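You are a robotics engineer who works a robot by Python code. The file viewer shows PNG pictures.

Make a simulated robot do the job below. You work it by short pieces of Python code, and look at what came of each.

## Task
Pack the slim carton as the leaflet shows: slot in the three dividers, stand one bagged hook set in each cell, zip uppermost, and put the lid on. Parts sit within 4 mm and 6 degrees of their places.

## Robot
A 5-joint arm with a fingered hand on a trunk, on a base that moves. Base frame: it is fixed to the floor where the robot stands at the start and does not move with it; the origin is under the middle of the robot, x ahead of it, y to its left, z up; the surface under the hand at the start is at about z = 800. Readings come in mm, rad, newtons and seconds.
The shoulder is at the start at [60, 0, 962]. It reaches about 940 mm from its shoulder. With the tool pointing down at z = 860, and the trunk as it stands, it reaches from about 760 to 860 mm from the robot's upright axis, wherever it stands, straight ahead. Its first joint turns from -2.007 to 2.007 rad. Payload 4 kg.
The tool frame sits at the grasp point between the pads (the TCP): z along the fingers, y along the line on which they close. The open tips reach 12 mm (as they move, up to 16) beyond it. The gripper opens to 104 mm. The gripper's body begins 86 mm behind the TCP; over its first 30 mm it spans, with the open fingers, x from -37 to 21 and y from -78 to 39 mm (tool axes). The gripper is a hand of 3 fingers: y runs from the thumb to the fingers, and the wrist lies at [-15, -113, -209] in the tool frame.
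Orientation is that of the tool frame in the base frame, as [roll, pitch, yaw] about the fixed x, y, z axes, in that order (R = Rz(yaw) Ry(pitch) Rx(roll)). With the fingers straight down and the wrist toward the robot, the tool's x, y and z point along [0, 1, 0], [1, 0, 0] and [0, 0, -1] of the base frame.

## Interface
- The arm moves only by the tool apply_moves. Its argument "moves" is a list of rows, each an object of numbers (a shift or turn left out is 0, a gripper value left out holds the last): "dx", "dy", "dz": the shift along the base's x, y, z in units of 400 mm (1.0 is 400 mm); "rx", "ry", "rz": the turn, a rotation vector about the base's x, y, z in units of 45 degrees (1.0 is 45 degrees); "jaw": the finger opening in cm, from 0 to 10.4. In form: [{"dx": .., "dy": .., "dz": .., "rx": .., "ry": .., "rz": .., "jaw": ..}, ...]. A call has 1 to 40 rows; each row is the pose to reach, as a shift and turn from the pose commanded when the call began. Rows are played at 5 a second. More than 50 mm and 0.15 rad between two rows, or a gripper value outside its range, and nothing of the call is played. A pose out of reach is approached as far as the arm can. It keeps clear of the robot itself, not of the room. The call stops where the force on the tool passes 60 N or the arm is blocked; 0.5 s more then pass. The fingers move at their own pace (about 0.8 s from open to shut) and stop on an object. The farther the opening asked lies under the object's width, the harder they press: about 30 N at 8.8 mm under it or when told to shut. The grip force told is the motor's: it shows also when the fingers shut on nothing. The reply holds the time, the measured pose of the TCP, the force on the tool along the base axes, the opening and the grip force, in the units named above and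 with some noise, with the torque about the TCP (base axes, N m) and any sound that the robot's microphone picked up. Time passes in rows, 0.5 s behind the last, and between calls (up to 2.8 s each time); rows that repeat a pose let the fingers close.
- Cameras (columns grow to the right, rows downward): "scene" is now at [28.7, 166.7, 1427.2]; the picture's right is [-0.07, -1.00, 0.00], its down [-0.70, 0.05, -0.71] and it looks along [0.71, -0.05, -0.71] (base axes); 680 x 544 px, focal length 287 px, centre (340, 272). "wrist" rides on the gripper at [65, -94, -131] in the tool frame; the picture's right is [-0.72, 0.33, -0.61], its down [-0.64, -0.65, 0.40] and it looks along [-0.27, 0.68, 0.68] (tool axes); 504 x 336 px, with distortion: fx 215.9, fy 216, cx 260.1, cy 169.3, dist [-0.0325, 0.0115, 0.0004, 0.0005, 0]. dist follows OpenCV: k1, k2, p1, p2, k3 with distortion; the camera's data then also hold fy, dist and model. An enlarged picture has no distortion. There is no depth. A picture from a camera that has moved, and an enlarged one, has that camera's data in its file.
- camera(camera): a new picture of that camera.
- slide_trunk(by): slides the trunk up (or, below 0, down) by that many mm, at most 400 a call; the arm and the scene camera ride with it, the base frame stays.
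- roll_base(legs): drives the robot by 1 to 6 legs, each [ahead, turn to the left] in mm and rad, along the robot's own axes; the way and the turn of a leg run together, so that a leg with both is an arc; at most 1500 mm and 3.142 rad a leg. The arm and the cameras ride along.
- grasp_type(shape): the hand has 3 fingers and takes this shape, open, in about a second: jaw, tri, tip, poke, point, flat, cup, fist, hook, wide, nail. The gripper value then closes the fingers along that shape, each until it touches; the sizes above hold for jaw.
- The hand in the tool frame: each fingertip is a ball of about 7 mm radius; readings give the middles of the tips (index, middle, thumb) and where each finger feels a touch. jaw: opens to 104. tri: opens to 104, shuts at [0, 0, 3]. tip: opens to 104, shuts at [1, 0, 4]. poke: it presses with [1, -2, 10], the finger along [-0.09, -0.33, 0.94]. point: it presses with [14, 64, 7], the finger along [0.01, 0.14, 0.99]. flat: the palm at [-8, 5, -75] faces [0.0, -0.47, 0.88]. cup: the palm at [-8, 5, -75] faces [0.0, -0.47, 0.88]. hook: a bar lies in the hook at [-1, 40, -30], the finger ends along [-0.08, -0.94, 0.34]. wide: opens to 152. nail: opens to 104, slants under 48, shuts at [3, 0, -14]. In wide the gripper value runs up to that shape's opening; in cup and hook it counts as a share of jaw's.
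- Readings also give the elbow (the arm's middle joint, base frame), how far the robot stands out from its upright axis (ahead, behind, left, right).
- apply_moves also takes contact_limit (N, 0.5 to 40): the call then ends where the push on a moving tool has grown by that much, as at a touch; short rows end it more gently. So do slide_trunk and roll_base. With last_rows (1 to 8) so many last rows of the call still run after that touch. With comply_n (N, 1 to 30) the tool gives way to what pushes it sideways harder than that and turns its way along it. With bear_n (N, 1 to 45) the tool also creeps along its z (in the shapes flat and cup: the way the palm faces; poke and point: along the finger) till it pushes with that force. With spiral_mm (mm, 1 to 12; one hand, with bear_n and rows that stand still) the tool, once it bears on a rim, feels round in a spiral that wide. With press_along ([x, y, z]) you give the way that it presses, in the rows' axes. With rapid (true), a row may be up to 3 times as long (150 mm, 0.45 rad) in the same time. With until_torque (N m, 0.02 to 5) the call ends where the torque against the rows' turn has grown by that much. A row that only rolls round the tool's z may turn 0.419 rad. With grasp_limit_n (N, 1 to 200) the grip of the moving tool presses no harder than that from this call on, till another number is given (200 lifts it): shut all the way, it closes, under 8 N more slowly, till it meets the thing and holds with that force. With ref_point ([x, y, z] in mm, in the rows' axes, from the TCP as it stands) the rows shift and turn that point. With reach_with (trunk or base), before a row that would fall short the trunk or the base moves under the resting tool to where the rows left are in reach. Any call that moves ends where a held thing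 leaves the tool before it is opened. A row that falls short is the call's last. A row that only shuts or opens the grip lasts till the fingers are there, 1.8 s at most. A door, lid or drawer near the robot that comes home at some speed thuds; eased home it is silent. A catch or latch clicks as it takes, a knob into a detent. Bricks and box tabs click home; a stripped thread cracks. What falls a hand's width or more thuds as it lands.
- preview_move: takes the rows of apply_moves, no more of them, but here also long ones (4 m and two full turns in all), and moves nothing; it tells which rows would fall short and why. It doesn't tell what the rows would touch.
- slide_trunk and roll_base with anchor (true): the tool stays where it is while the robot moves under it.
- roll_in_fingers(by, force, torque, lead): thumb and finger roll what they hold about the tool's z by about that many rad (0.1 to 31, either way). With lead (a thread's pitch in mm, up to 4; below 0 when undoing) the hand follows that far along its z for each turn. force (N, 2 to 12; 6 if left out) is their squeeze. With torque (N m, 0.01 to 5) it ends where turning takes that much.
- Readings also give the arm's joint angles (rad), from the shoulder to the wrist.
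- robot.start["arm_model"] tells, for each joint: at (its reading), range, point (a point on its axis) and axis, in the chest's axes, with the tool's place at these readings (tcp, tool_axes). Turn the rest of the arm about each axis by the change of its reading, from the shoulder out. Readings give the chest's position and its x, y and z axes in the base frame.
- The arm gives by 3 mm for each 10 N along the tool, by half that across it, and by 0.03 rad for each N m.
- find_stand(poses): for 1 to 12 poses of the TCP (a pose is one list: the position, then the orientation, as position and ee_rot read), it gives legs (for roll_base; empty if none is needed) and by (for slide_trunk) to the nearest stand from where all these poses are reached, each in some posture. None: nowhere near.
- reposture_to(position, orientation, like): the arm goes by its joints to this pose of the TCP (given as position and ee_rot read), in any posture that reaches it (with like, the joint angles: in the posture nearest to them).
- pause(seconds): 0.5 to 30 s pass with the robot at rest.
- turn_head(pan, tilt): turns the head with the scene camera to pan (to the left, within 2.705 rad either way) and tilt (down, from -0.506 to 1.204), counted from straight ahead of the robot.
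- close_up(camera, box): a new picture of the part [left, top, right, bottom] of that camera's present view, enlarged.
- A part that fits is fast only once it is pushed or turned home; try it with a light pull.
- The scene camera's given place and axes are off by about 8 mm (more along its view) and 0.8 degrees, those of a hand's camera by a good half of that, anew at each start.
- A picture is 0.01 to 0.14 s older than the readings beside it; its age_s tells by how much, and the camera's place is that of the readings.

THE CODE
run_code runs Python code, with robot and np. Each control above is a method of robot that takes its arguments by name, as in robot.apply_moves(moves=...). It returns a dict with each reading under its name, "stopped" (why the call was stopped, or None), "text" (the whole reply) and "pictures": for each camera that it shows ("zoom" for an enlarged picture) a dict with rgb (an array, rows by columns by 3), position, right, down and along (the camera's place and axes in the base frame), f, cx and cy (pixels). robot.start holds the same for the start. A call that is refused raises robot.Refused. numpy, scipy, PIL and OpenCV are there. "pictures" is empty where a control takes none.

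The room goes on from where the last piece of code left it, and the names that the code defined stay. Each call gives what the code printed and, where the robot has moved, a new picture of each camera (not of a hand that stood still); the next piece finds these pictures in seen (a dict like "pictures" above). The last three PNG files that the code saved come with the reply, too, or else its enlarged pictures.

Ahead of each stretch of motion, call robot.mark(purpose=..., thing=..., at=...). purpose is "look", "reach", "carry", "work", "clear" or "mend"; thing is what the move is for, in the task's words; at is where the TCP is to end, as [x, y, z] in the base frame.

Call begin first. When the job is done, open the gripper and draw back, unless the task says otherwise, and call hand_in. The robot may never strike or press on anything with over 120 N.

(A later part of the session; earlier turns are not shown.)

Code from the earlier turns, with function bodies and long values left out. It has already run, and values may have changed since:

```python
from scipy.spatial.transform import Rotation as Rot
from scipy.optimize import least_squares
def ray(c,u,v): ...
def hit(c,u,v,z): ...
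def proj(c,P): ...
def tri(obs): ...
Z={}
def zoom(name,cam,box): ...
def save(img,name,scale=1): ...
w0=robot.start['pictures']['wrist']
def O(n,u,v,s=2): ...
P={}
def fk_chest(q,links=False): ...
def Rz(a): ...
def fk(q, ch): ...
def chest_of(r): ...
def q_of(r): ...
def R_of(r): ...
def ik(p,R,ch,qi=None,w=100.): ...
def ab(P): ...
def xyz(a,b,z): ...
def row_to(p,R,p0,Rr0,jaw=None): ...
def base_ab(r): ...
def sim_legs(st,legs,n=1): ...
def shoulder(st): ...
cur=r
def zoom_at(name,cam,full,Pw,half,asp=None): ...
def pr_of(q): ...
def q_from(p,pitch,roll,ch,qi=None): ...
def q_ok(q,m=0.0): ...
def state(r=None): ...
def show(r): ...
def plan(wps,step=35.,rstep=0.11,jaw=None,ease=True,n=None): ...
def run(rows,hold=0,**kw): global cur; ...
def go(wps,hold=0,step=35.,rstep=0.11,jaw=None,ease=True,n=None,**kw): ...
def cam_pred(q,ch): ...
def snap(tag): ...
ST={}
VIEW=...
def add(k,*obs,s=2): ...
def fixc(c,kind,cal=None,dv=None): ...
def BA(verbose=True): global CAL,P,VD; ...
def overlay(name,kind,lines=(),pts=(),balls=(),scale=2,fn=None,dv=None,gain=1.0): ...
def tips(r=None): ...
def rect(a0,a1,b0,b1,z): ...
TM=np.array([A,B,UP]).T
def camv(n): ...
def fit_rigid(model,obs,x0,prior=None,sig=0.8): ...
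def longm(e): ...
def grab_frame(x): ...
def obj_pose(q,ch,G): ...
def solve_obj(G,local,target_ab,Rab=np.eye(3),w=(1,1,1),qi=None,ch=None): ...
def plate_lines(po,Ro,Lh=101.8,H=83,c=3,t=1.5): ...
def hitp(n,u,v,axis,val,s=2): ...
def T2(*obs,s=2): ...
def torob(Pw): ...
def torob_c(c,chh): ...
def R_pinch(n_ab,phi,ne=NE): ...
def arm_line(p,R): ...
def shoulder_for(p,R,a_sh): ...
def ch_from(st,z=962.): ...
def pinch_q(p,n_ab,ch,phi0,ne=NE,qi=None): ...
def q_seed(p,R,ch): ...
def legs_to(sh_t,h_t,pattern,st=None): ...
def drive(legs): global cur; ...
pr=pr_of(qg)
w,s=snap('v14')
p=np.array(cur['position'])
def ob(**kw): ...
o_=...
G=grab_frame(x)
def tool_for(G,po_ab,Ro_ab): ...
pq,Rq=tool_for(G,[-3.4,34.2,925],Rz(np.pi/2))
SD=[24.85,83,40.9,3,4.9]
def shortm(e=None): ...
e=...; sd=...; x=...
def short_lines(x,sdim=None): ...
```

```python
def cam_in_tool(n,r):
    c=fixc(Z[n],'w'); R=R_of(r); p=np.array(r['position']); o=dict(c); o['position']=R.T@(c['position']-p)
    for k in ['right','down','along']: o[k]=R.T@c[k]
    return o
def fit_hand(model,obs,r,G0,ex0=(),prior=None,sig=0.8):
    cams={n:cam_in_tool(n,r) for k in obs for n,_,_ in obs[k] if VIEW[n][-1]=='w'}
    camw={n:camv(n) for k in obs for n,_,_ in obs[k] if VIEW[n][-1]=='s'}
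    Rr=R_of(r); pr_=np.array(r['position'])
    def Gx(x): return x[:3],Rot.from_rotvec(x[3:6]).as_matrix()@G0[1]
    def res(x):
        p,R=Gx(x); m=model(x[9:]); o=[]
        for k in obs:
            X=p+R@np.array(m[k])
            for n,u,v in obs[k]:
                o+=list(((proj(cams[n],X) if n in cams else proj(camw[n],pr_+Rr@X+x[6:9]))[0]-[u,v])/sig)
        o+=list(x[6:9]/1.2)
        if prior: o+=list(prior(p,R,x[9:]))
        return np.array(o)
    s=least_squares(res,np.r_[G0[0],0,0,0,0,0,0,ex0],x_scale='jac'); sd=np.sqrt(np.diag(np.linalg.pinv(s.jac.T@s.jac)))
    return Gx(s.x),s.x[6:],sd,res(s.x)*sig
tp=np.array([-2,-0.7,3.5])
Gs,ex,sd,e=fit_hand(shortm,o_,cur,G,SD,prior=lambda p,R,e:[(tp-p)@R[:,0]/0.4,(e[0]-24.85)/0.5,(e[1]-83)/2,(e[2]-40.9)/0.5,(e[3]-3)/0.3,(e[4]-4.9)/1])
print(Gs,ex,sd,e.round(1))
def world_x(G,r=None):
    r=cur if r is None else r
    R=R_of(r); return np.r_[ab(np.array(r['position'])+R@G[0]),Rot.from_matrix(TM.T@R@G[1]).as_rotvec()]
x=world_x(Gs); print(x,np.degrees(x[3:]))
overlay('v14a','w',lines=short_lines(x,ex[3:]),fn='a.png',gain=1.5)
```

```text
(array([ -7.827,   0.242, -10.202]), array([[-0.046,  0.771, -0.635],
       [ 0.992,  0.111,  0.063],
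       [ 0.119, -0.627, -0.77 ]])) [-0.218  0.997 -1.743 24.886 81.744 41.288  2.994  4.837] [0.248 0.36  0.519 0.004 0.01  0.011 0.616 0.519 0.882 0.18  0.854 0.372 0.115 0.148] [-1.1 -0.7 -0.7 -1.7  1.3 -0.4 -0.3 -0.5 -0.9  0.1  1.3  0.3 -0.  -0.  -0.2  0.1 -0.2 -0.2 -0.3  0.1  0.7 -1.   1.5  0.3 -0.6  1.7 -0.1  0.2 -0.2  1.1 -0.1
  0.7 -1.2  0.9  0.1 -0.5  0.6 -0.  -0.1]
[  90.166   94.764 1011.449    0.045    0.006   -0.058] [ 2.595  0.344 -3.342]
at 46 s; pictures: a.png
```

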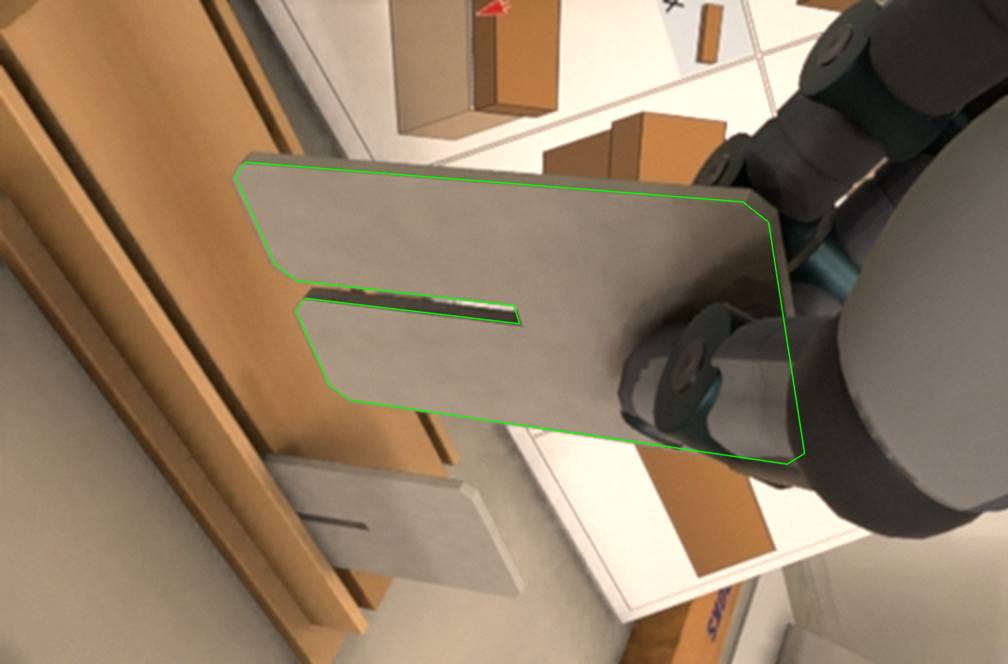

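```python
G=Gs; SD=list(ex[3:])
pq,Rq=tool_for(G,[-3.4,34.2,925],Rz(np.pi/2)); sh=shoulder_for(pq,Rq,-372); print(ab(pq),np.degrees(arm_line(pq,Rq)[1]),sh)
L,S=legs_to(sh,np.radians(-30),(120,150)); print(np.round(L,2),np.round(S,2),ik(pq,Rq,ch_from(S[-1]),q_seed(pq,Rq,ch_from(S[-1]))))
qn=q_of(cur)
for st in sim_legs(base_ab(cur),L,4): print(np.round(st[:2]),np.degrees(st[2]).round(),ab(fk(qn,ch_from(st))[0]).round())
chp=ch_from(S[-1]); print(pinch_q(xyz(141,-54.2,879),[1,0,0],chp,0.7))
```

```text
[ -3.007  34.813 912.16 ] 57.89725156788265 [-372.    -519.671]
[[120.     0.14]
 [761.04   0.  ]
 [150.     1.14]] [[-419.87  394.31   -1.66]
 [-489.29 -363.56   -1.66]
 [-423.96 -489.67   -0.52]] (array([-1.534,  0.454,  1.734, -0.003, -0.891]), np.float64(0.00010060565241599123), np.float64(8.45069528007632e-06))
[-407.  483.] -101.0 [  98.   83. 1000.]
[-412.  454.] -99.0 [ 106.   72. 1000.]
[-417.  424.] -97.0 [ 115.   61. 1000.]
[-420.  394.] -95.0 [ 125.   51. 1000.]
[-437.  205.] -95.0 [ 108. -138. 1000.]
[-455.   15.] -95.0 [  90. -328. 1000.]
[-472. -174.] -95.0 [  73. -517. 1000.]
[-489. -364.] -95.0 [  56. -707. 1000.]
[-487. -401.] -79.0 [ 132. -577. 1000.]
[-475. -436.] -63.0 [ 169. -432. 1000.]
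[-453. -467.] -46.0 [ 163. -281. 1000.]
[-424. -490.] -30.0 [ 116. -139. 1000.]
(array([-1.206,  0.568,  1.771, -0.215,  0.996]), np.float64(4.283542260595736e-13))
at 46 s; pictures: none, as the robot has not moved
```

```python
robot.mark(purpose='carry',thing='short divider',at=list(pq))
r=drive(L)
r=robot.turn_head(pan=1.2,tilt=0.85); cur=r
wp,e,q=solve_obj(G,(0,0,-SD[1]),[-3.4,34.2,906],Rz(np.pi/2),w=(1,1,0.3)); print(ab(wp[0]),wp[1:],e,q)
r=go([(xyz(45,-30,1000),*wp[1:]),wp],step=32,hold=1)
w,s=snap('v15'); VIEW.update({'v15a':'15w','v15h':'15s','v15b':'15w'})
CP=[P[x] for x in ['c_farL','c_nearL','c_farR','c_nearR','c_slotLn','screwL','base_nearL','rack_nearR','rack_nearL','S2_slot']]
x=world_x(G); print(x,np.degrees(Rot.from_matrix(Rot.from_rotvec(x[3:]).as_matrix()@Rz(-np.pi/2)).as_rotvec()))
zoom_at('v15a','wrist',w,xyz(-3,34,915),70); overlay('v15a','w',lines=short_lines(x),pts=CP,fn='a.png',gain=1.5)
zoom_at('v15h','scene',s,xyz(-3,10,900),50); overlay('v15h','s',lines=short_lines(x),pts=CP,fn='b.png',gain=1.5)
```

```text
base [-420.8 -481.7] -27.8 shoulder [-367.8 -509.7]
t 53.6 stop None abz [ 104.5 -112.2  998.7] F [-0.8  0.5  0. ] T [-0.01, -0.01, 0.03] open 0.6 grip 13.6 q [-1.211  0.232  1.775  0.208 -0.848] cz 962.5
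    touch: [[6.1, 2.2, 2.9], [-11.0, -0.7, 3.5], [0.4, -1.5, 3.2]]
[ -3.017  34.819 974.903] (np.float64(2.185868215559418), np.float64(-0.8914499973452839)) [-0.006 -0.009 -0.142] [-1.494  0.348  1.703  0.135 -0.891]
t 56.9 stop None abz [ -3.   35.5 974.4] F [-0.1  0.1  0.6] T [-0.01, -0.01, 0.01] open 0.7 grip 13.4 q [-1.494  0.353  1.693  0.143 -0.892] cz 962.5
    touch: [[6.4, 1.6, 2.4], [-11.5, 0.2, 2.7], [0.1, -2.6, 2.4]]
[ -3.368  34.925 987.243  -0.002   0.004   1.568] [-0.215  0.071 -0.138]
at 57 s; pictures: scene, wrist, a.png, b.png
```

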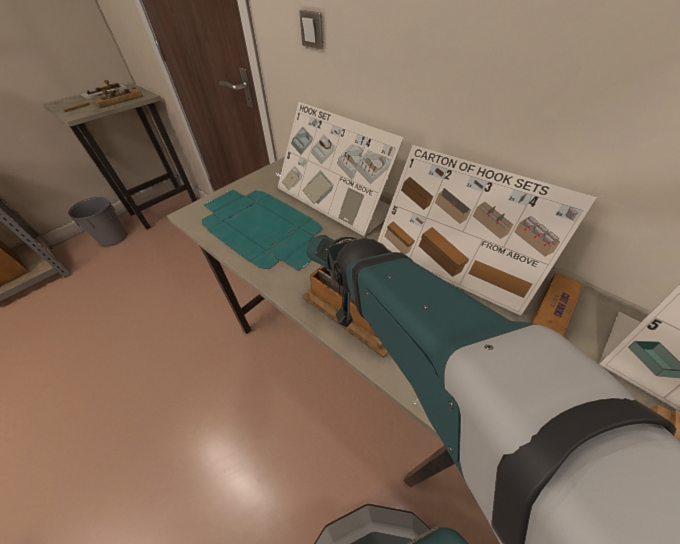

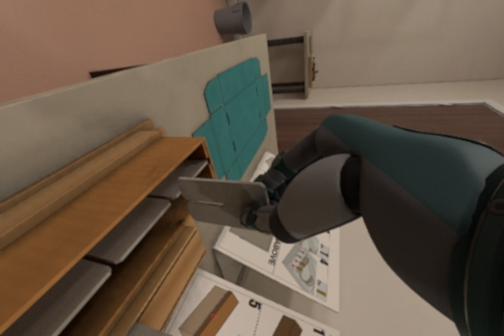

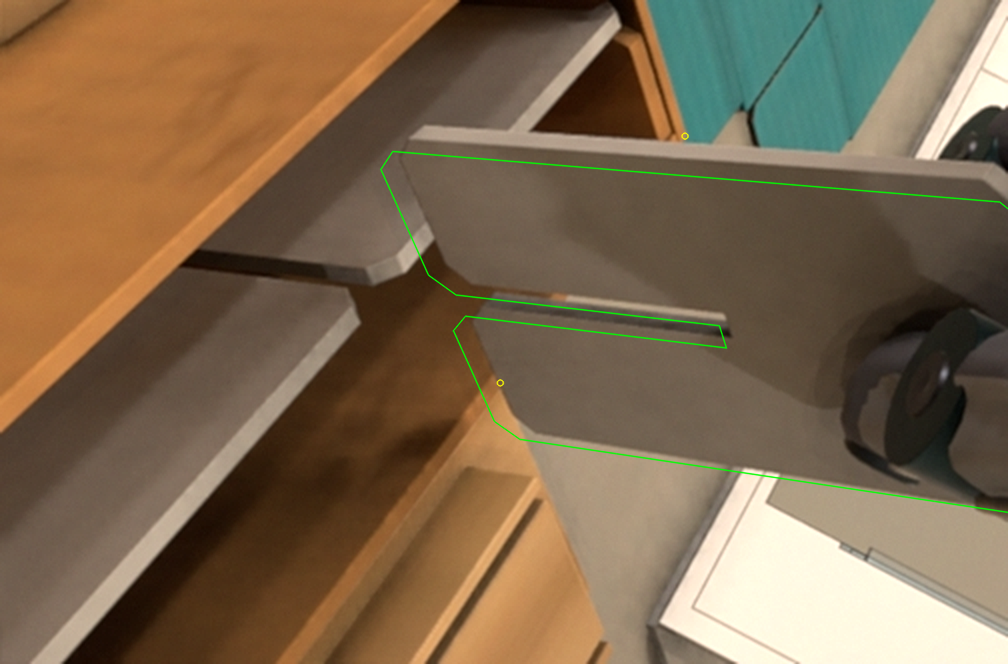

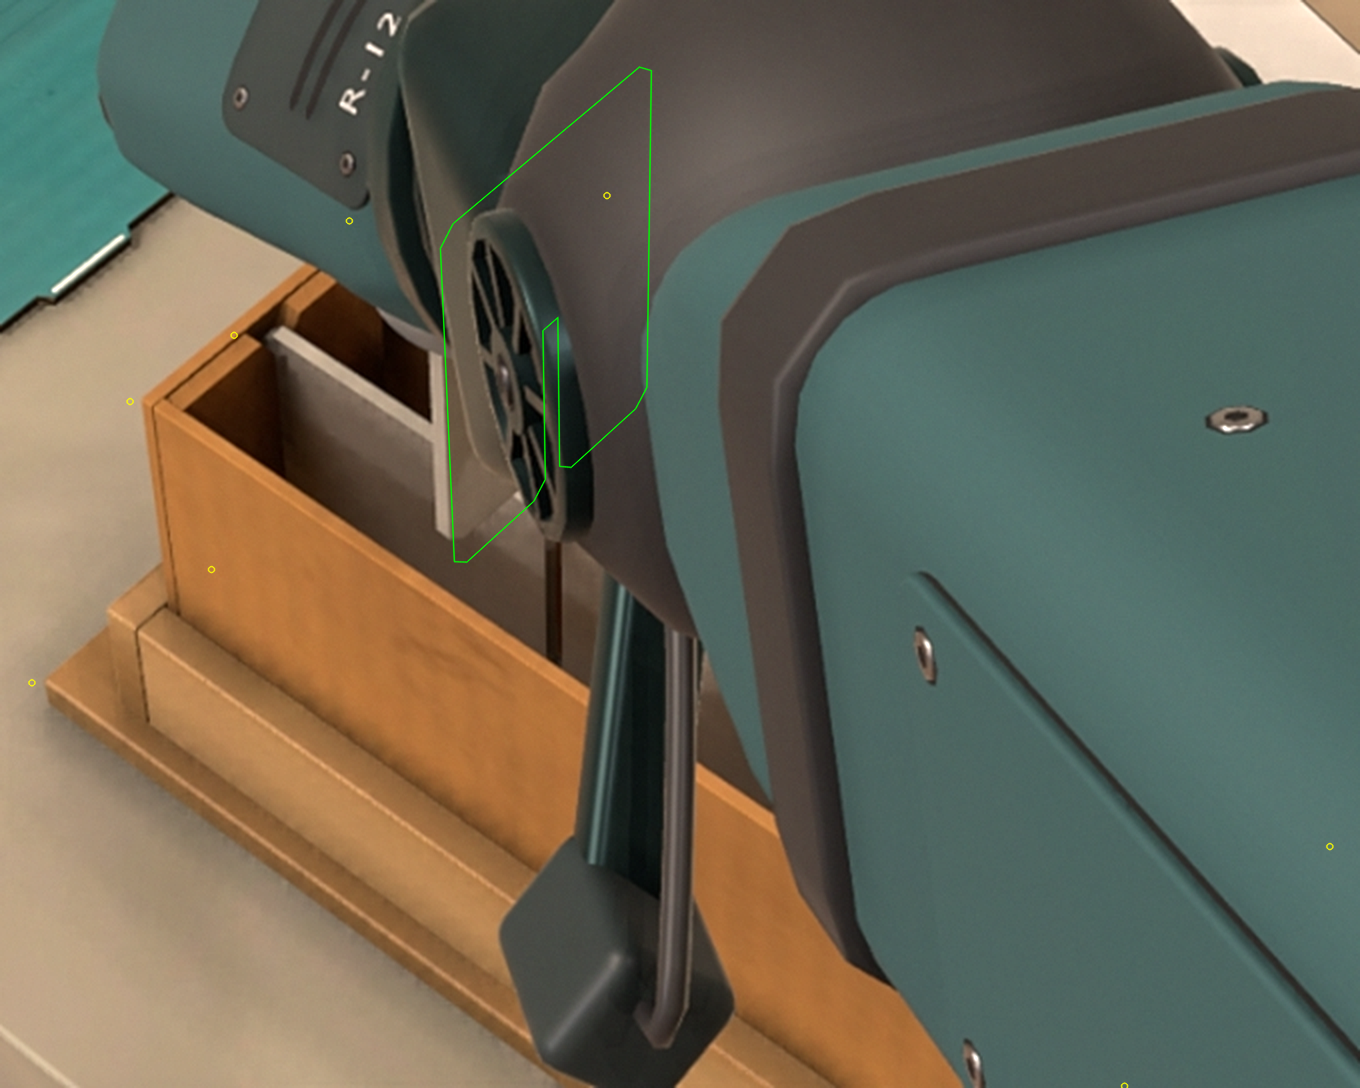

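```python
VIEW.update({'v15c':'15w','v15d':'15w'})
zoom('v15b','wrist',[140,120,260,230]); overlay('v15b','w',fn='a.png',gain=2.0,scale=2.5)
zoom('v15c','wrist',[165,160,285,240]); overlay('v15c','w',fn='b.png',gain=2.2,scale=2.5)
zoom('v15d','wrist',[0,110,230,336]); overlay('v15d','w',fn='c.png',gain=1.8,scale=3)
print([Z[k]['rgb'].shape for k in ['v15b','v15c','v15d']])
```

```text
[(332, 504, 3), (332, 504, 3), (332, 504, 3)]
at 57 s; pictures: a.png, b.png, c.png
```

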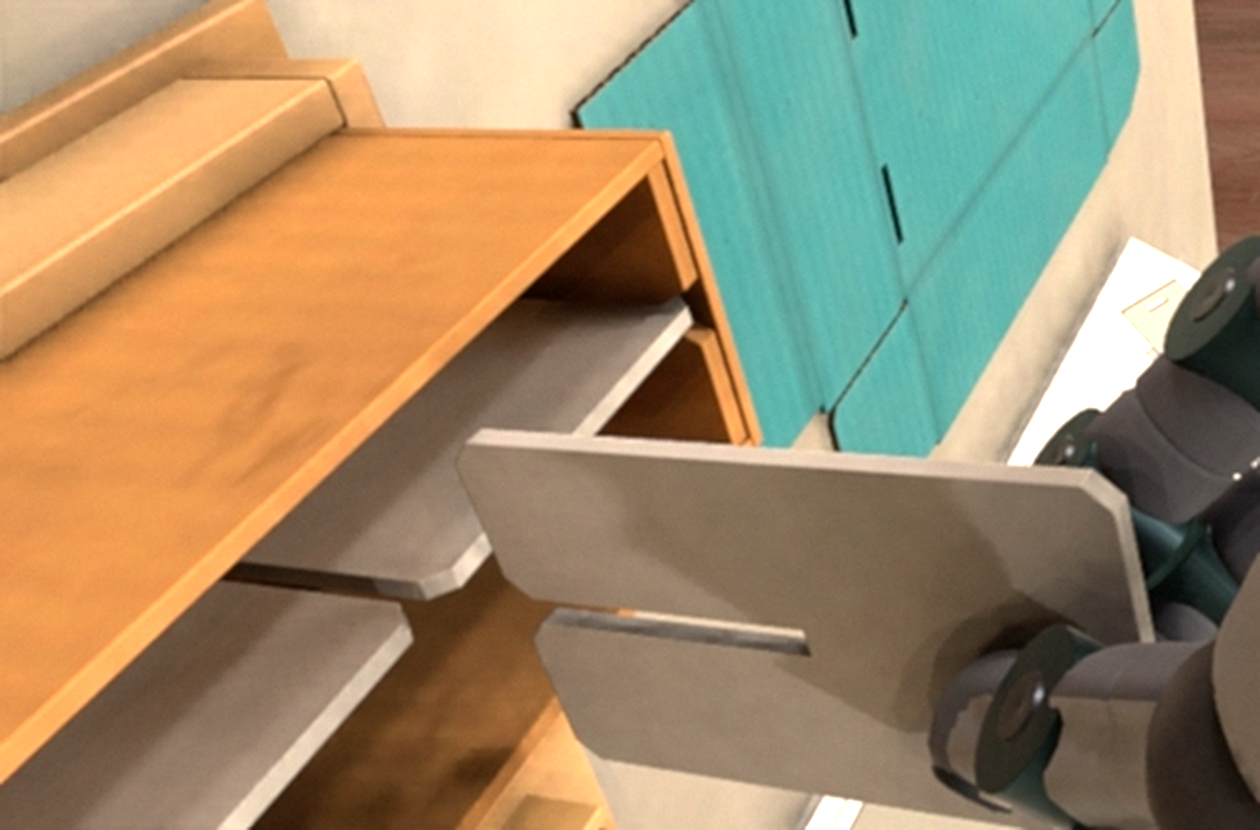

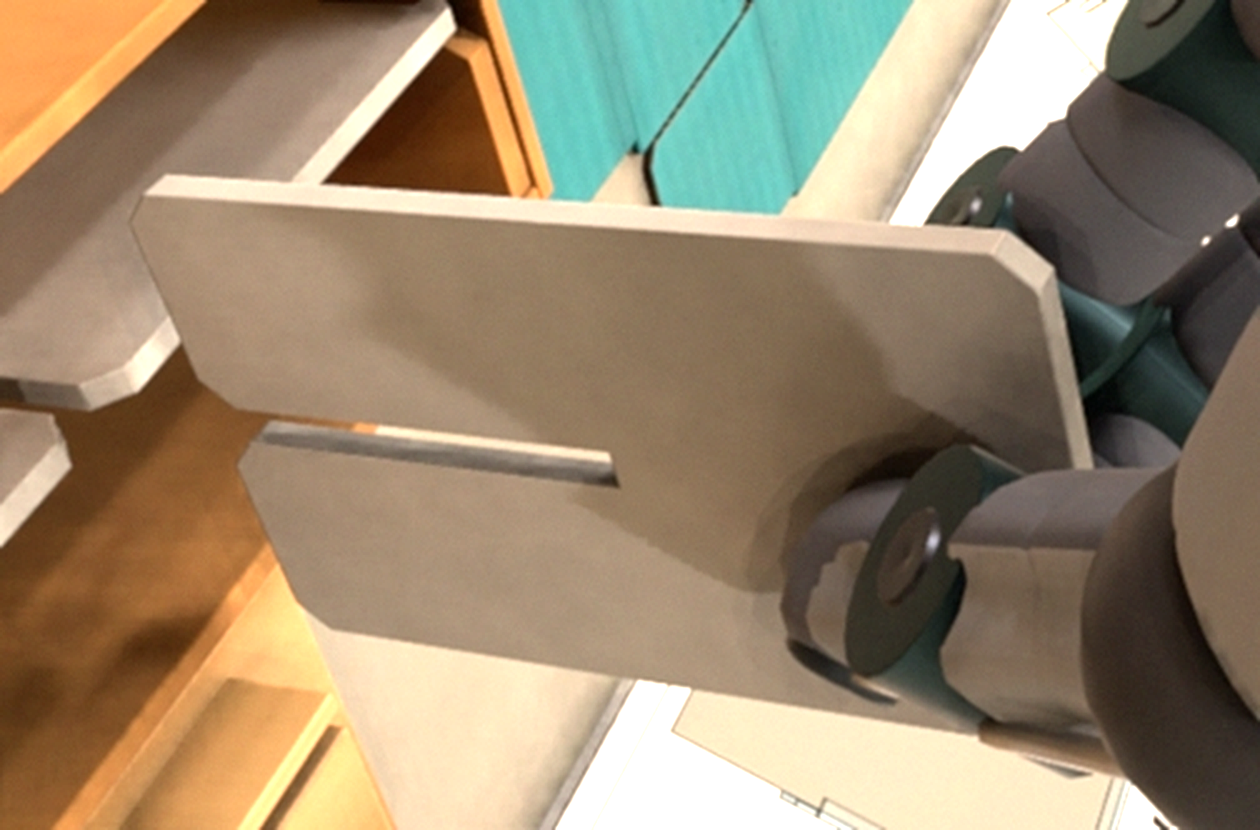

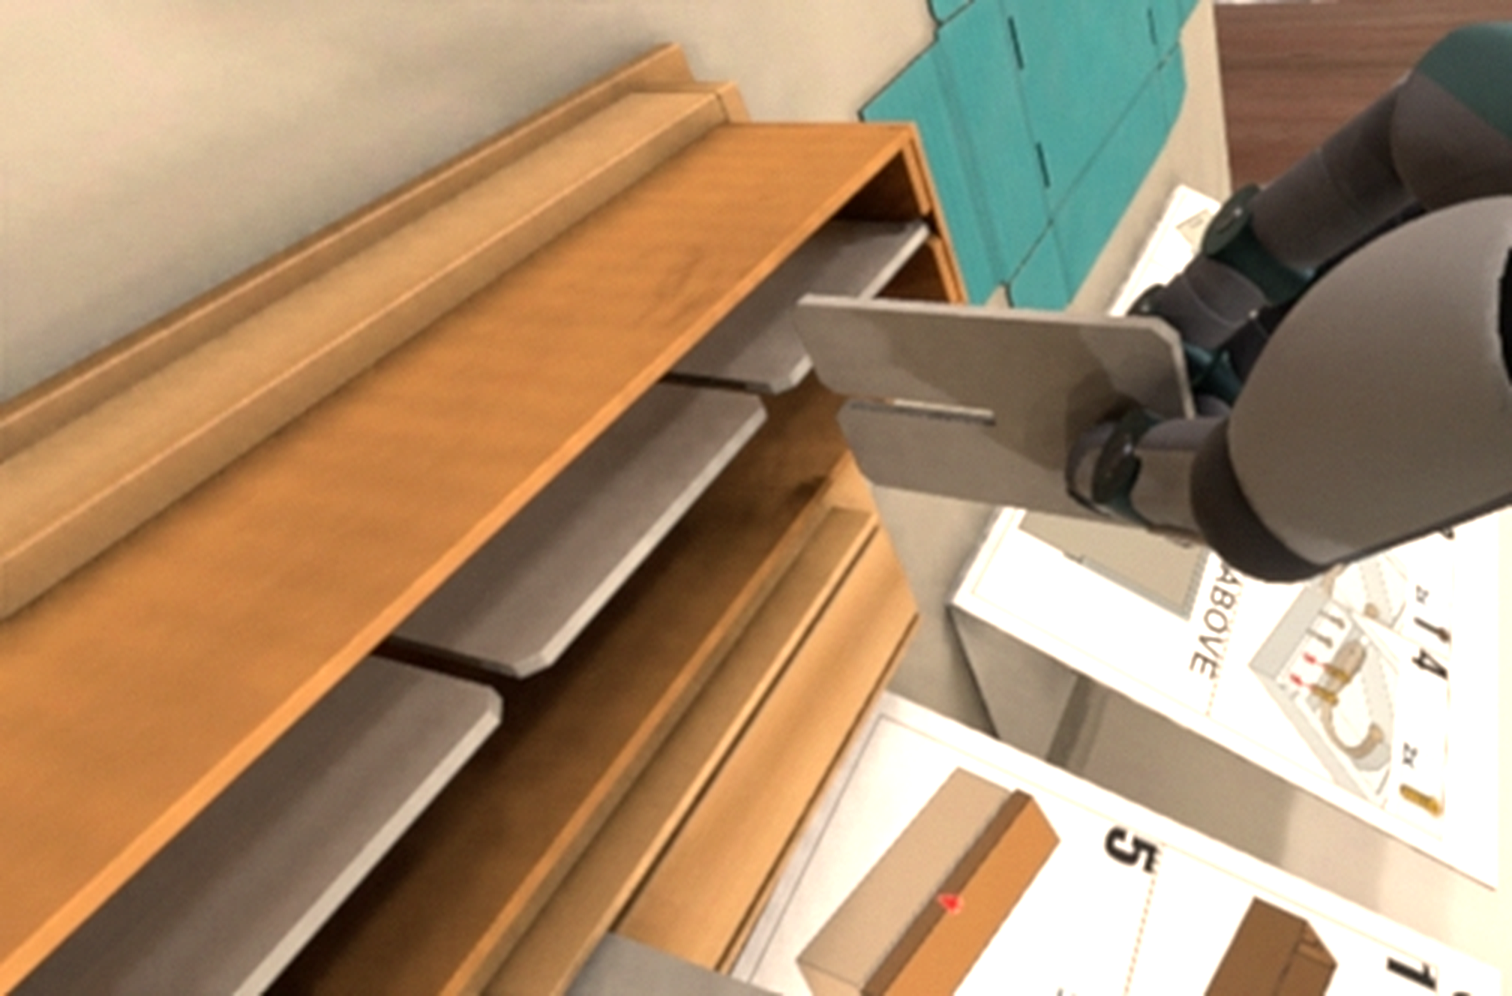

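```python
def obs_(s,**kw): return {k:[(n,u/s,v/s) for n,u,v in o] for k,o in kw.items()}
def merge(*ds):
    o={}
    for d in ds:
        for k in d: o.setdefault(k,[]).extend(d[k])
    return o
o_=obs_(2.5,slot=[('v15c',615,469)],bL=[('v15c',131,226)],sL=[('v15c',146,194)],uL=[('v15c',993,255)],tL=[('v15c',1040,296)],bR=[('v15c',299,605)],sR=[('v15c',330,629)],mL=[('v15c',199,378)],mR=[('v15c',238,465)])
tp=np.array([-2,-0.7,3.])
Gs,ex,sd,e=fit_hand(shortm,o_,cur,G,prior=lambda p,R,e:[(tp-p)@R[:,0]/0.3]); print(Gs,sd,e.round(1))
x=world_x(Gs); Ro=Rot.from_rotvec(x[3:]).as_matrix(); print(x[:3],np.degrees(Rot.from_matrix(Ro@Rz(-np.pi/2)).as_rotvec()),'foot',x[:3]+Ro@[0,0,-SD[1]])
def cartm(e):
    dz,db,da=e; t=-1.5+da
    m=dict(nL=(-28.35,105.6,0),fL=(28.35,105.6,0),nR=(-28.35,-105.6,0),fR=(28.35,-105.6,0),dL=(t,98.75+db,dz),dR=(t,-98.75+db,dz))
    for i,b0 in [(1,33.4),(2,-33.4)]:
        m[f's{i}L']=(t,b0+4.9+db,dz); m[f's{i}R']=(t,b0-4.9+db,dz)
    return m
oc=merge(obs_(2.5,nL=[('v15b',667,130)],fL=[('v15c',553,192)],dL=[('v15b',688,309)],s1L=[('v15b',453,569)],s1R=[('v15b',406,623)]),obs_(3,s2L=[('v15d',541,651)],s2R=[('v15d',492,700)]))
xc,sd,Wc,e=fit_rigid(cartm,oc,[-3.4,0.8,896.6,0,0,0,-3,0,0],prior=lambda x:[x[3]/0.003,x[4]/0.003,(x[5]+0.002)/0.005,(x[6]+3.5)/1.5,x[7]/0.5,x[8]/0.3])
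print(xc,sd,e.round(1)); print('slot',(ab(Wc['s1L'])+ab(Wc['s1R']))/2+[1.5,0,0], 'tcp',ab(cur['position']),ab(state()[2]))
```

```text
(array([ -6.151,   0.477, -10.877]), array([[-0.107,  0.796, -0.596],
       [ 0.989,  0.15 ,  0.022],
       [ 0.107, -0.587, -0.802]])) [0.135 0.256 0.322 0.003 0.002 0.004 1.2   1.2   1.2  ] [-1.4  0.5 -0.2 -1.5 -0.   0.4  0.4  0.7  0.1 -0.8 -0.5 -0.7  1.5  0.5  0.5  1.2 -0.4 -0.1  0.   0.   0.  -0.3]
[ -5.11   35.003 986.714] [ 2.492 -2.522 -2.471] foot [ -1.439  38.477 905.127]
[ -4.009   0.354 897.072   0.001  -0.001  -0.006  -1.599   0.237   0.017] [0.585 0.647 0.662 0.003 0.003 0.004 0.475 0.455 0.265] [ 0.5  0.5 -0.2 -0.4 -0.6  0.1  0.3 -0.2 -0.2 -0.3  0.6 -0.1 -0.2  2.7  0.3 -0.2 -0.6  1.   0.4  0. ]
slot [ -3.803  34.    895.515] tcp [ -2.99   35.488 974.4  ] [ -2.144  36.326 975.117]
at 57 s; pictures: none, as the robot has not moved
```

```python
G=Gs
def go_obj(G,local,target,Rab,w=(1,1,0.3),**kw):
    """targets are in the frame of the last readings (TCP as read)"""
    d=ab(state()[2])-ab(cur['position'])
    wp,e,q=solve_obj(G,local,np.array(target)+d,Rab,w=w); print('to',ab(wp[0]),wp[1:],'err deg',e); return wp
wp=go_obj(G,(0,0,-SD[1]),[-3.8,33.9,898.5],Rz(np.pi/2))
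r=go([wp],n=3,hold=1)
w,s=snap('v16'); VIEW.update({'v16a':'16w','v16h':'16s','v16b':'16w'})
x=world_x(G); print(x[:3]+Rot.from_rotvec(x[3:]).as_matrix()@[0,0,-SD[1]])
zoom('v16a','wrist',[150,160,240,220]); overlay('v16a','w',lines=short_lines(x),pts=list(Wc.values()),fn='a.png',gain=2.2,scale=2.5)
zoom_at('v16h','scene',s,xyz(-10,50,895),30); overlay('v16h','s',lines=short_lines(x),pts=list(Wc.values()),fn='b.png',gain=1.8)
```

```text
to [ -1.665  34.857 968.56 ] (np.float64(2.2495941644310866), np.float64(-0.8787738646658717)) err deg [-0.138 -0.23  -3.044]
t 58.1 stop None abz [ -3.2  34.5 967.6] F [-0.2  0.7  0.3] T [0.0, -0.05, -0.02] open 0.7 grip 13.8 q [-1.492  0.372  1.655  0.222 -0.88 ] cz 962.5
    touch: [[7.5, 1.8, 2.5], [-11.2, -0.3, 3.1], [-0.6, -1.8, 3.4]]
[ -4.476  34.396 898.257]
at 58 s; pictures: scene, wrist, a.png, b.png
```

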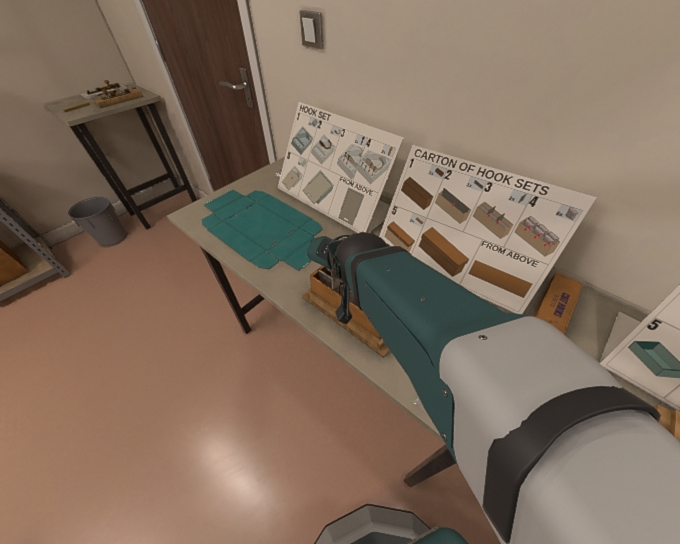

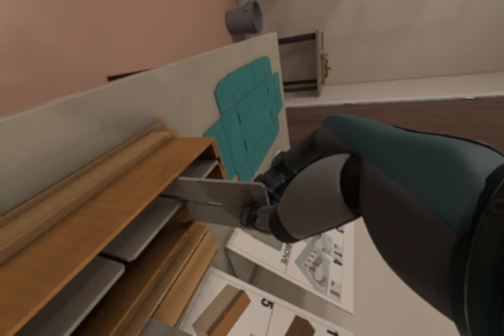

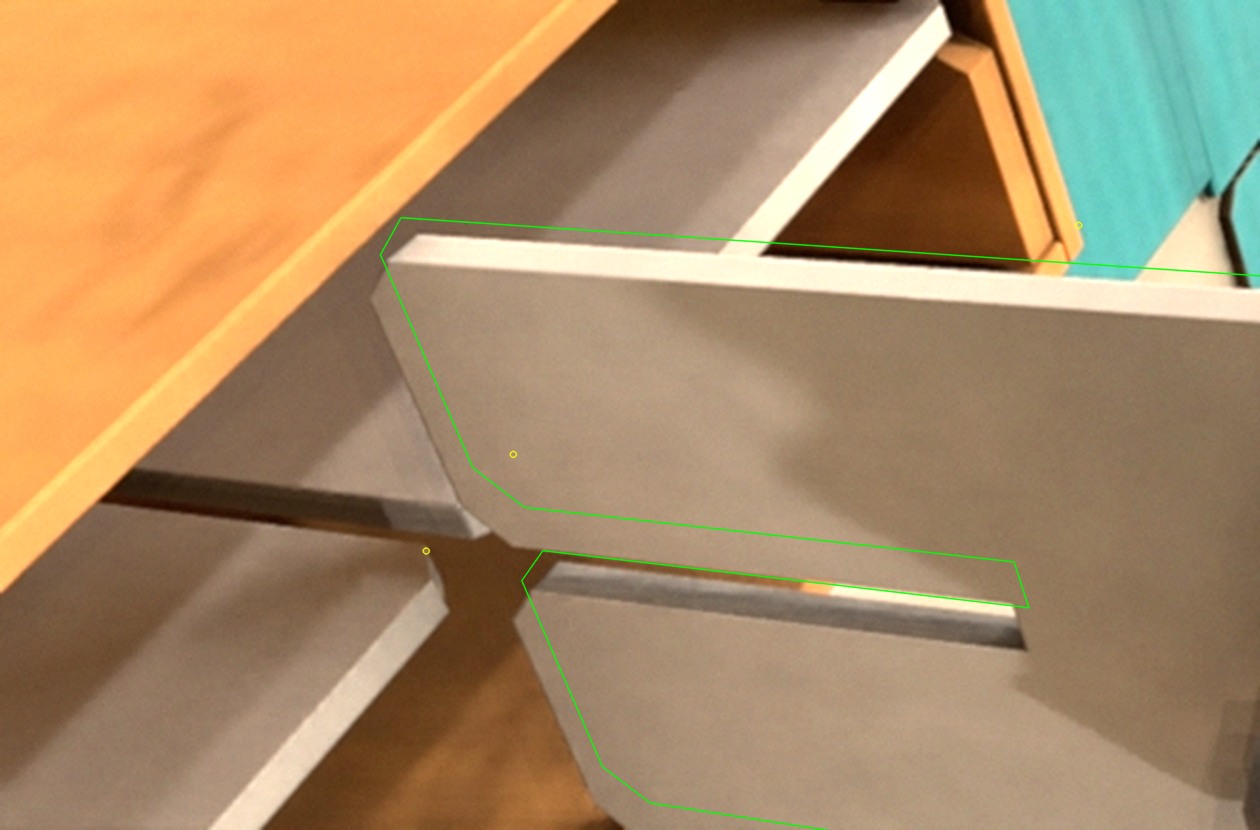

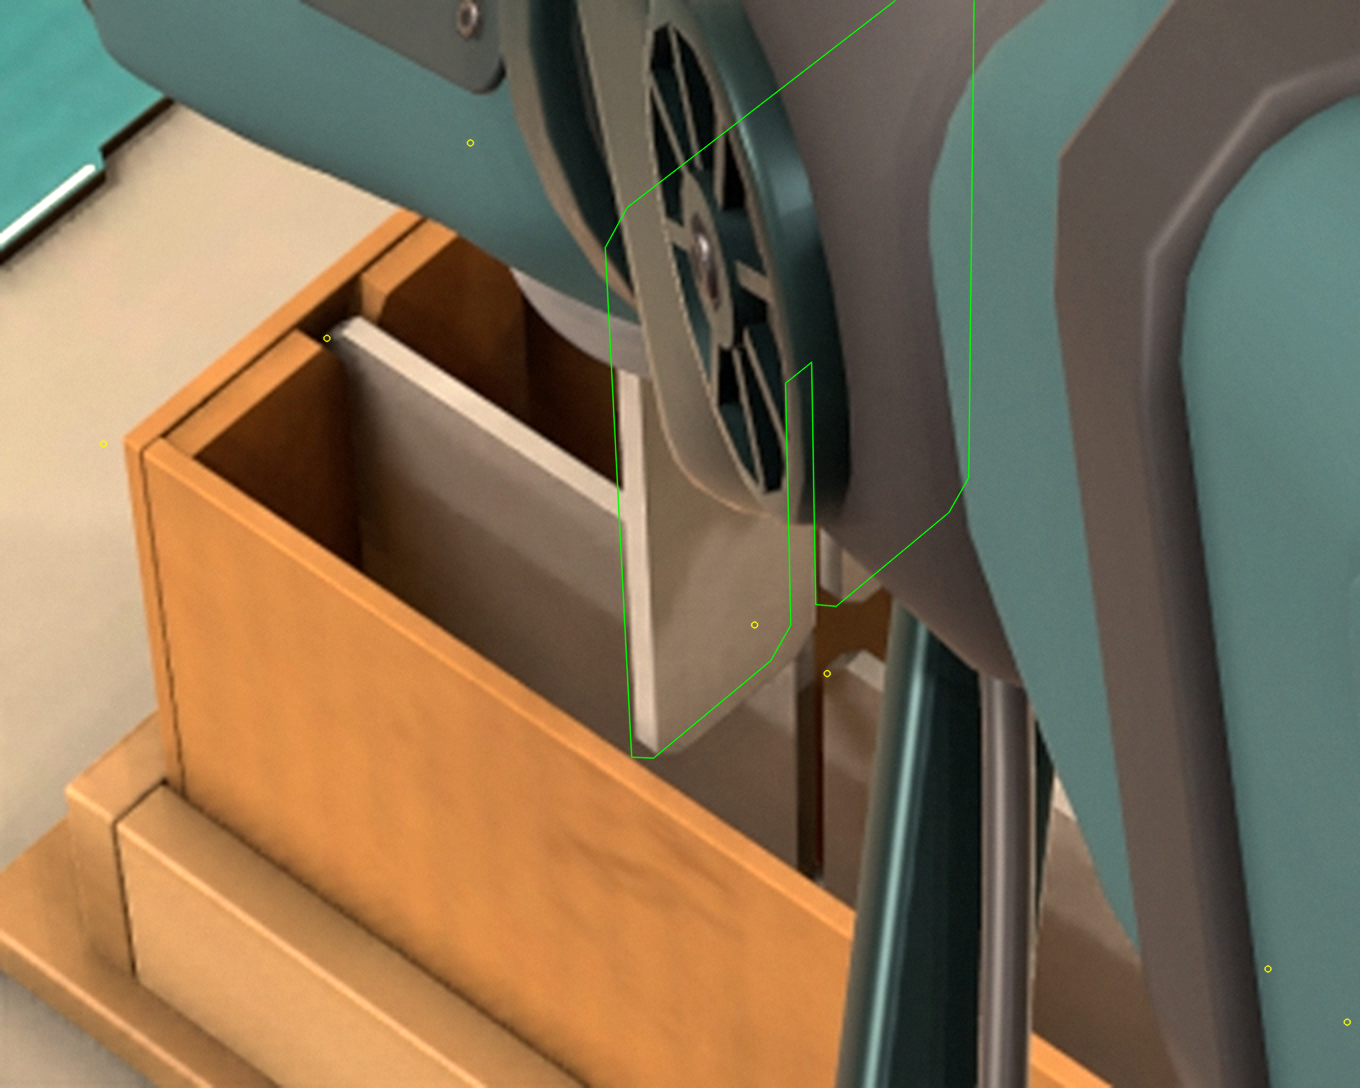

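```python
rr=robot.camera(camera='wrist'); print(rr['text'], list(rr))
Rs=R_of(robot.start); ps=np.array(robot.start['position'])
def orth(c):
    M=np.array([c['right'],c['down'],c['along']]).T; u,_,vt=np.linalg.svd(M); return u@vt
CWp=Rs.T@(w0['position']-ps); CWR=Rs.T@orth(w0); print(CWp,CWR.T)
def tool_of(c):
    R=orth(c)@CWR.T; return np.array(c['position'])-R@CWp,R
for t in ['v7','v8','v11','v12','v13','v14','v15','v16']:
    p,R=tool_of(Z[t+'w']); r_=ST[t]; print(t,(TM.T@(p-r_['position'])).round(1),(TM.T@Rot.from_matrix(R@R_of(r_).T).as_rotvec()).round(4),'fk',(TM.T@(p-state(r_)[2])).round(1))
print(ab(tool_of(rr['pictures']['wrist'])[0]),ab(tool_of(Z['v16a'])[0]),ab(tool_of(seen['wrist'])[0]))
```

```text
taken ['stopped', 'text', 'taken', 'pictures']
[  64.268  -93.171 -130.043] [[-0.72   0.327 -0.613]
 [-0.64  -0.653  0.404]
 [-0.268  0.683  0.679]]
v7 [-1.1  0.8  1.6] [-0.001 -0.     0.001] fk [-1.3  0.2  0.8]
v8 [0.4 1.5 1.2] [0.001 0.001 0.002] fk [-0.5  1.1 -0.1]
v11 [-1.7  0.3 -0.1] [ 0.    -0.002  0.002] fk [-2.3  0.1 -0.7]
v12 [-1.3  0.4 -0.1] [0.001 0.003 0.001] fk [0.2 1.2 0.5]
v13 [-1.6  2.6 -0.7] [ 0.001 -0.     0.001] fk [-0.6  2.1 -2. ]
v14 [-0.9  1.5  1.2] [-0.001 -0.002  0.001] fk [ 0.4  1.9 -0.9]
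v15 [-2.3  0.   0. ] [ 0.001 -0.001  0.001] fk [-3.1 -0.8 -0.7]
v16 [-0.2 -1.5  0.1] [ 0.    -0.002  0.001] fk [-0.9 -1.1 -0.6]
[ -3.441  32.999 967.663] [ -3.441  32.999 967.663] [ -3.441  32.999 967.663]
at 58 s; pictures: none, as the robot has not moved
```

```python
L_=[(w0,robot.start)]+[(Z[t+'w'],ST[t]) for t in ST]
Ps=np.array([R_of(r_).T@(c['position']-np.array(r_['position'])) for c,r_ in L_]); print(Ps.mean(0),Ps.std(0))
CWp=(Ps.mean(0)+np.array([65,-94,-131.]))/2; CWR=Rot.from_matrix([R_of(r_).T@orth(c) for c,r_ in L_]).mean().as_matrix(); print(CWp,CWR.T)
def cam_in_tool(n,r=None):
    c=dict(Z[n]); c['position']=CWp; c['right'],c['down'],c['along']=CWR.T; return fixc(c,'w')
def pic_r(n):
    p,R=tool_of(Z[n]); return dict(position=p,ee_rot=Rot.from_matrix(R).as_euler('xyz'))
def rel_report(G,rp,Rab):
    x=world_x(G,rp); Ro=Rot.from_rotvec(x[3:]).as_matrix(); print('top',x[:3],'tilt deg',np.degrees(Rot.from_matrix(Ro@Rab.T).as_rotvec()),'foot',x[:3]+Ro@[0,0,-SD[1]]); return x
Gs,ex,sd,e=fit_hand(shortm,o_,pic_r('v15c'),G,prior=lambda p,R,e:[(tp-p)@R[:,0]/0.3]); print(Gs,e.round(1))
x=rel_report(Gs,pic_r('v15c'),Rz(np.pi/2)); x=rel_report(Gs,pic_r('v16a'),Rz(np.pi/2))
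VIEW.update({'v16d':'16w'})
zoom('v16d','wrist',[60,120,270,290]); overlay('v16d','w',fn='c.png',gain=1.8,scale=3)
overlay('v16a','w',lines=short_lines(x),pts=list(Wc.values()),fn='a.png',gain=2.2,scale=2.5)
```

```text
[  65.265  -93.828 -130.848] [0.767 0.8   0.557]
[  65.133  -93.914 -130.924] [[-0.719  0.327 -0.613]
 [-0.641 -0.652  0.404]
 [-0.268  0.684  0.679]]
(array([-7.199,  0.172, -9.809]), array([[-0.104,  0.794, -0.599],
       [ 0.988,  0.149,  0.027],
       [ 0.11 , -0.59 , -0.8  ]])) [-1.3  0.2  0.  -1.2  0.2  0.7  0.5  0.7  0.1 -0.9 -0.7 -0.9  1.2  0.3  0.5  1.2 -0.5 -0.1  0.   0.   0.   0. ]
top [ -4.627  35.605 986.426] tilt deg [ 2.258 -2.401 -2.438] foot [ -1.136  38.751 904.818]
top [ -2.323  33.629 979.611] tilt deg [-0.414 -0.176 -3.004] foot [ -2.087  33.033 897.87 ]
at 58 s; pictures: c.png, a.png
```

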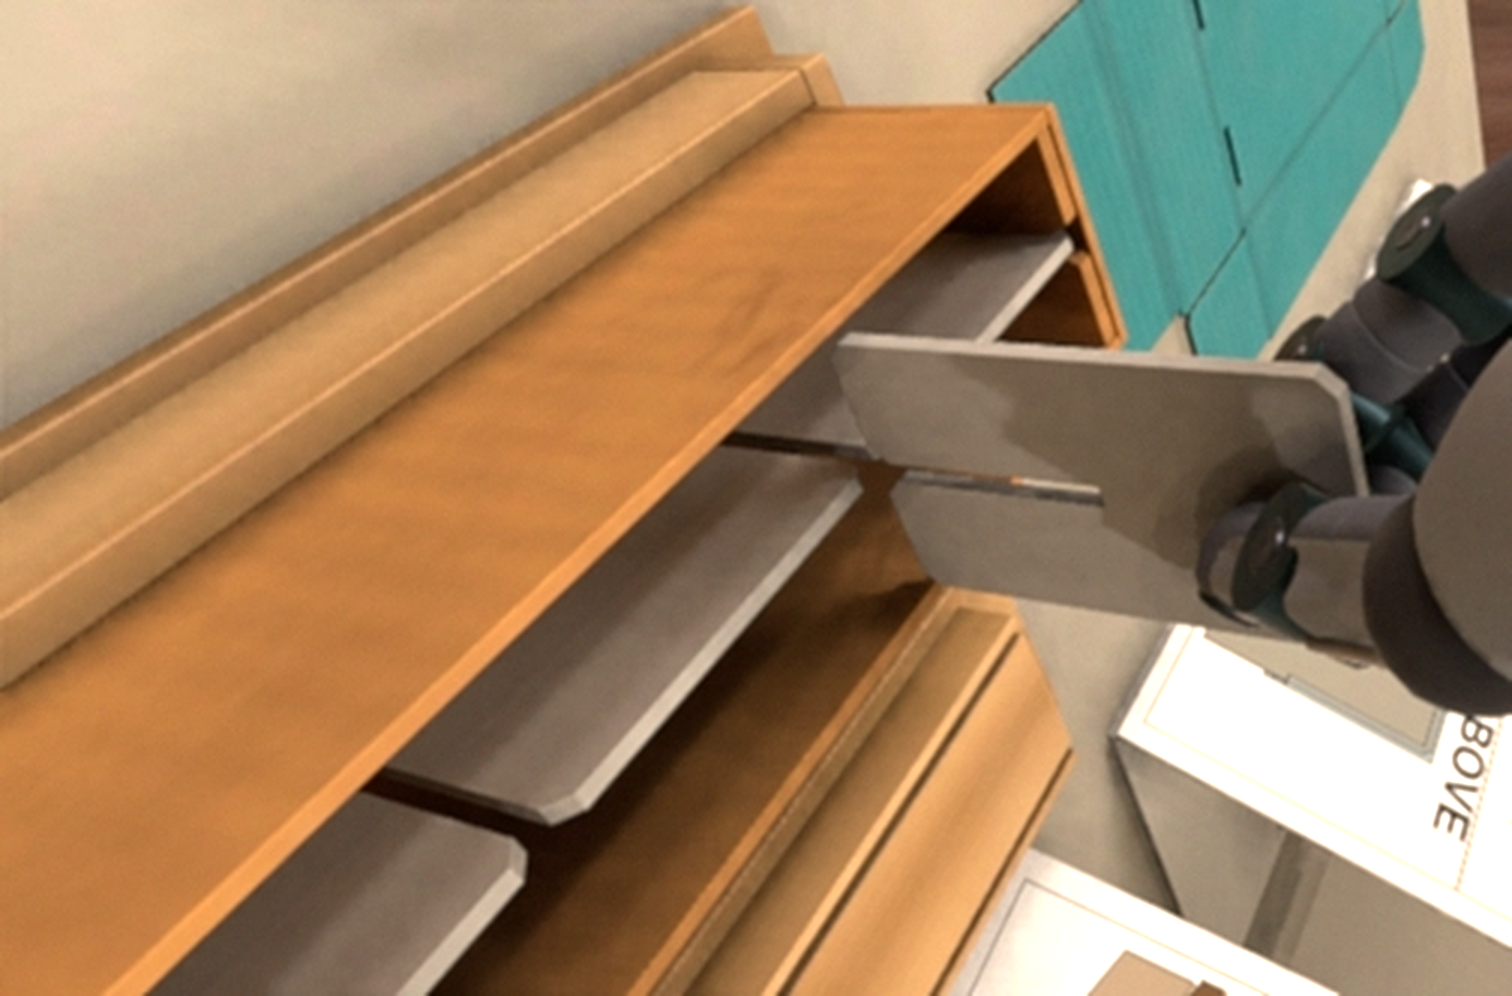

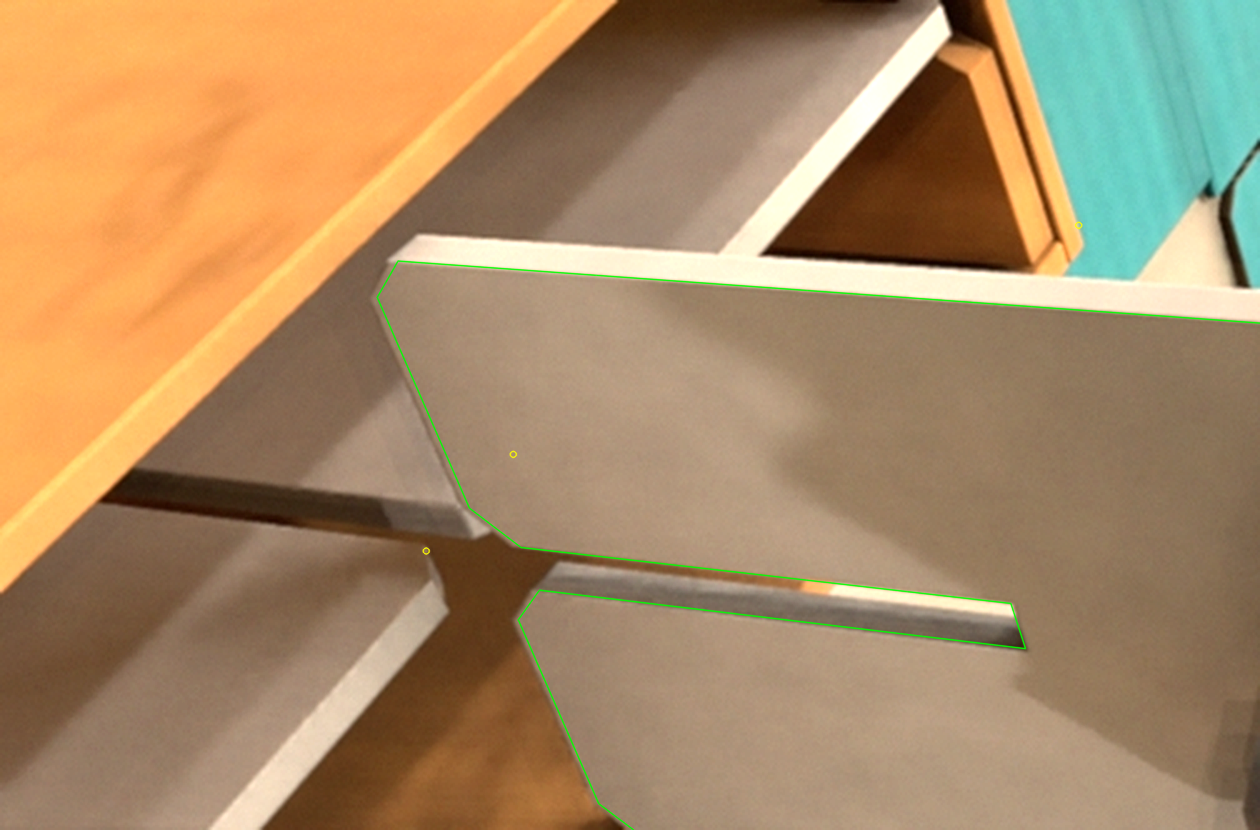

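```python
G=Gs
oc=merge(obs_(2.5,fL=[('v16a',1084,246)],s1R=[('v16a',435,580)]),obs_(3,nL=[('v16d',1052,103)],dL=[('v16d',1068,237)],s2L=[('v16d',576,793)],s2R=[('v16d',513,868)]))
xc,sd,Wc,e=fit_rigid(cartm,oc,[-3.4,0.8,896.6,0,0,0,-3,0,0],prior=lambda x:[x[3]/0.003,x[4]/0.003,(x[5]+0.002)/0.005,(x[6]+2)/1,x[7]/0.5,x[8]/0.3])
slot=(ab(Wc['s1L'])+ab(Wc['s1R']))/2+[1.5,0,0]; print(xc,sd,e.round(1),slot)
foot=x[:3]+Rot.from_rotvec(x[3:]).as_matrix()@[0,0,-SD[1]]; d=slot-foot; print(d)
ch,q,p,R=state(); p=ab(p); pr=pr_of(q)
ztop=x[2]-slot[2]  # top of held divider over the long one
zend=p[2]-(ztop-27); print(zend)
assert np.hypot(d[0],d[1])<3
r=go([(xyz(p[0]+d[0],p[1]+d[1],p[2]-3),*pr),(xyz(p[0]+d[0],p[1]+d[1],zend),*pr)],step=8,ease=False,contact_limit=3)
w,s=snap('v17')
zoom('v17a','wrist',[150,130,300,260]); overlay('v17a','w',fn='a.png',gain=2.0,scale=2.5)
```

```text
[ -2.098  -0.558 897.734  -0.     -0.     -0.003  -1.669   0.274  -0.09 ] [0.506 0.557 0.554 0.003 0.003 0.003 0.411 0.444 0.279] [-0.  -0.1 -0.1  0.1  0.2 -0.1  0.1  0.2  0.4  0.3 -0.2 -0.3 -0.1 -0.  -0.2  0.3  0.4 -0.2] [ -2.084  33.12  896.058]
[ 0.003  0.087 -1.811]
911.7583016093438
t 60.9 stop stopped in row 8: the force on the tool changed by as much as was asked; the commanded pose now lies on the row's line, as far along as the tool got abz [ -3.1  33.4 922.1] F [0.5 0.8 0.8] T [-0.02, 0.03, 0.01] open 0.8 grip 14.2 q [-1.491  0.422  1.719  0.106 -0.88 ] cz 962.5
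    touch: [[4.9, 2.4, 2.7], [-11.1, -0.7, 2.5], [0.0, -2.4, 3.1]]
at 61 s; pictures: scene, wrist, a.png
```

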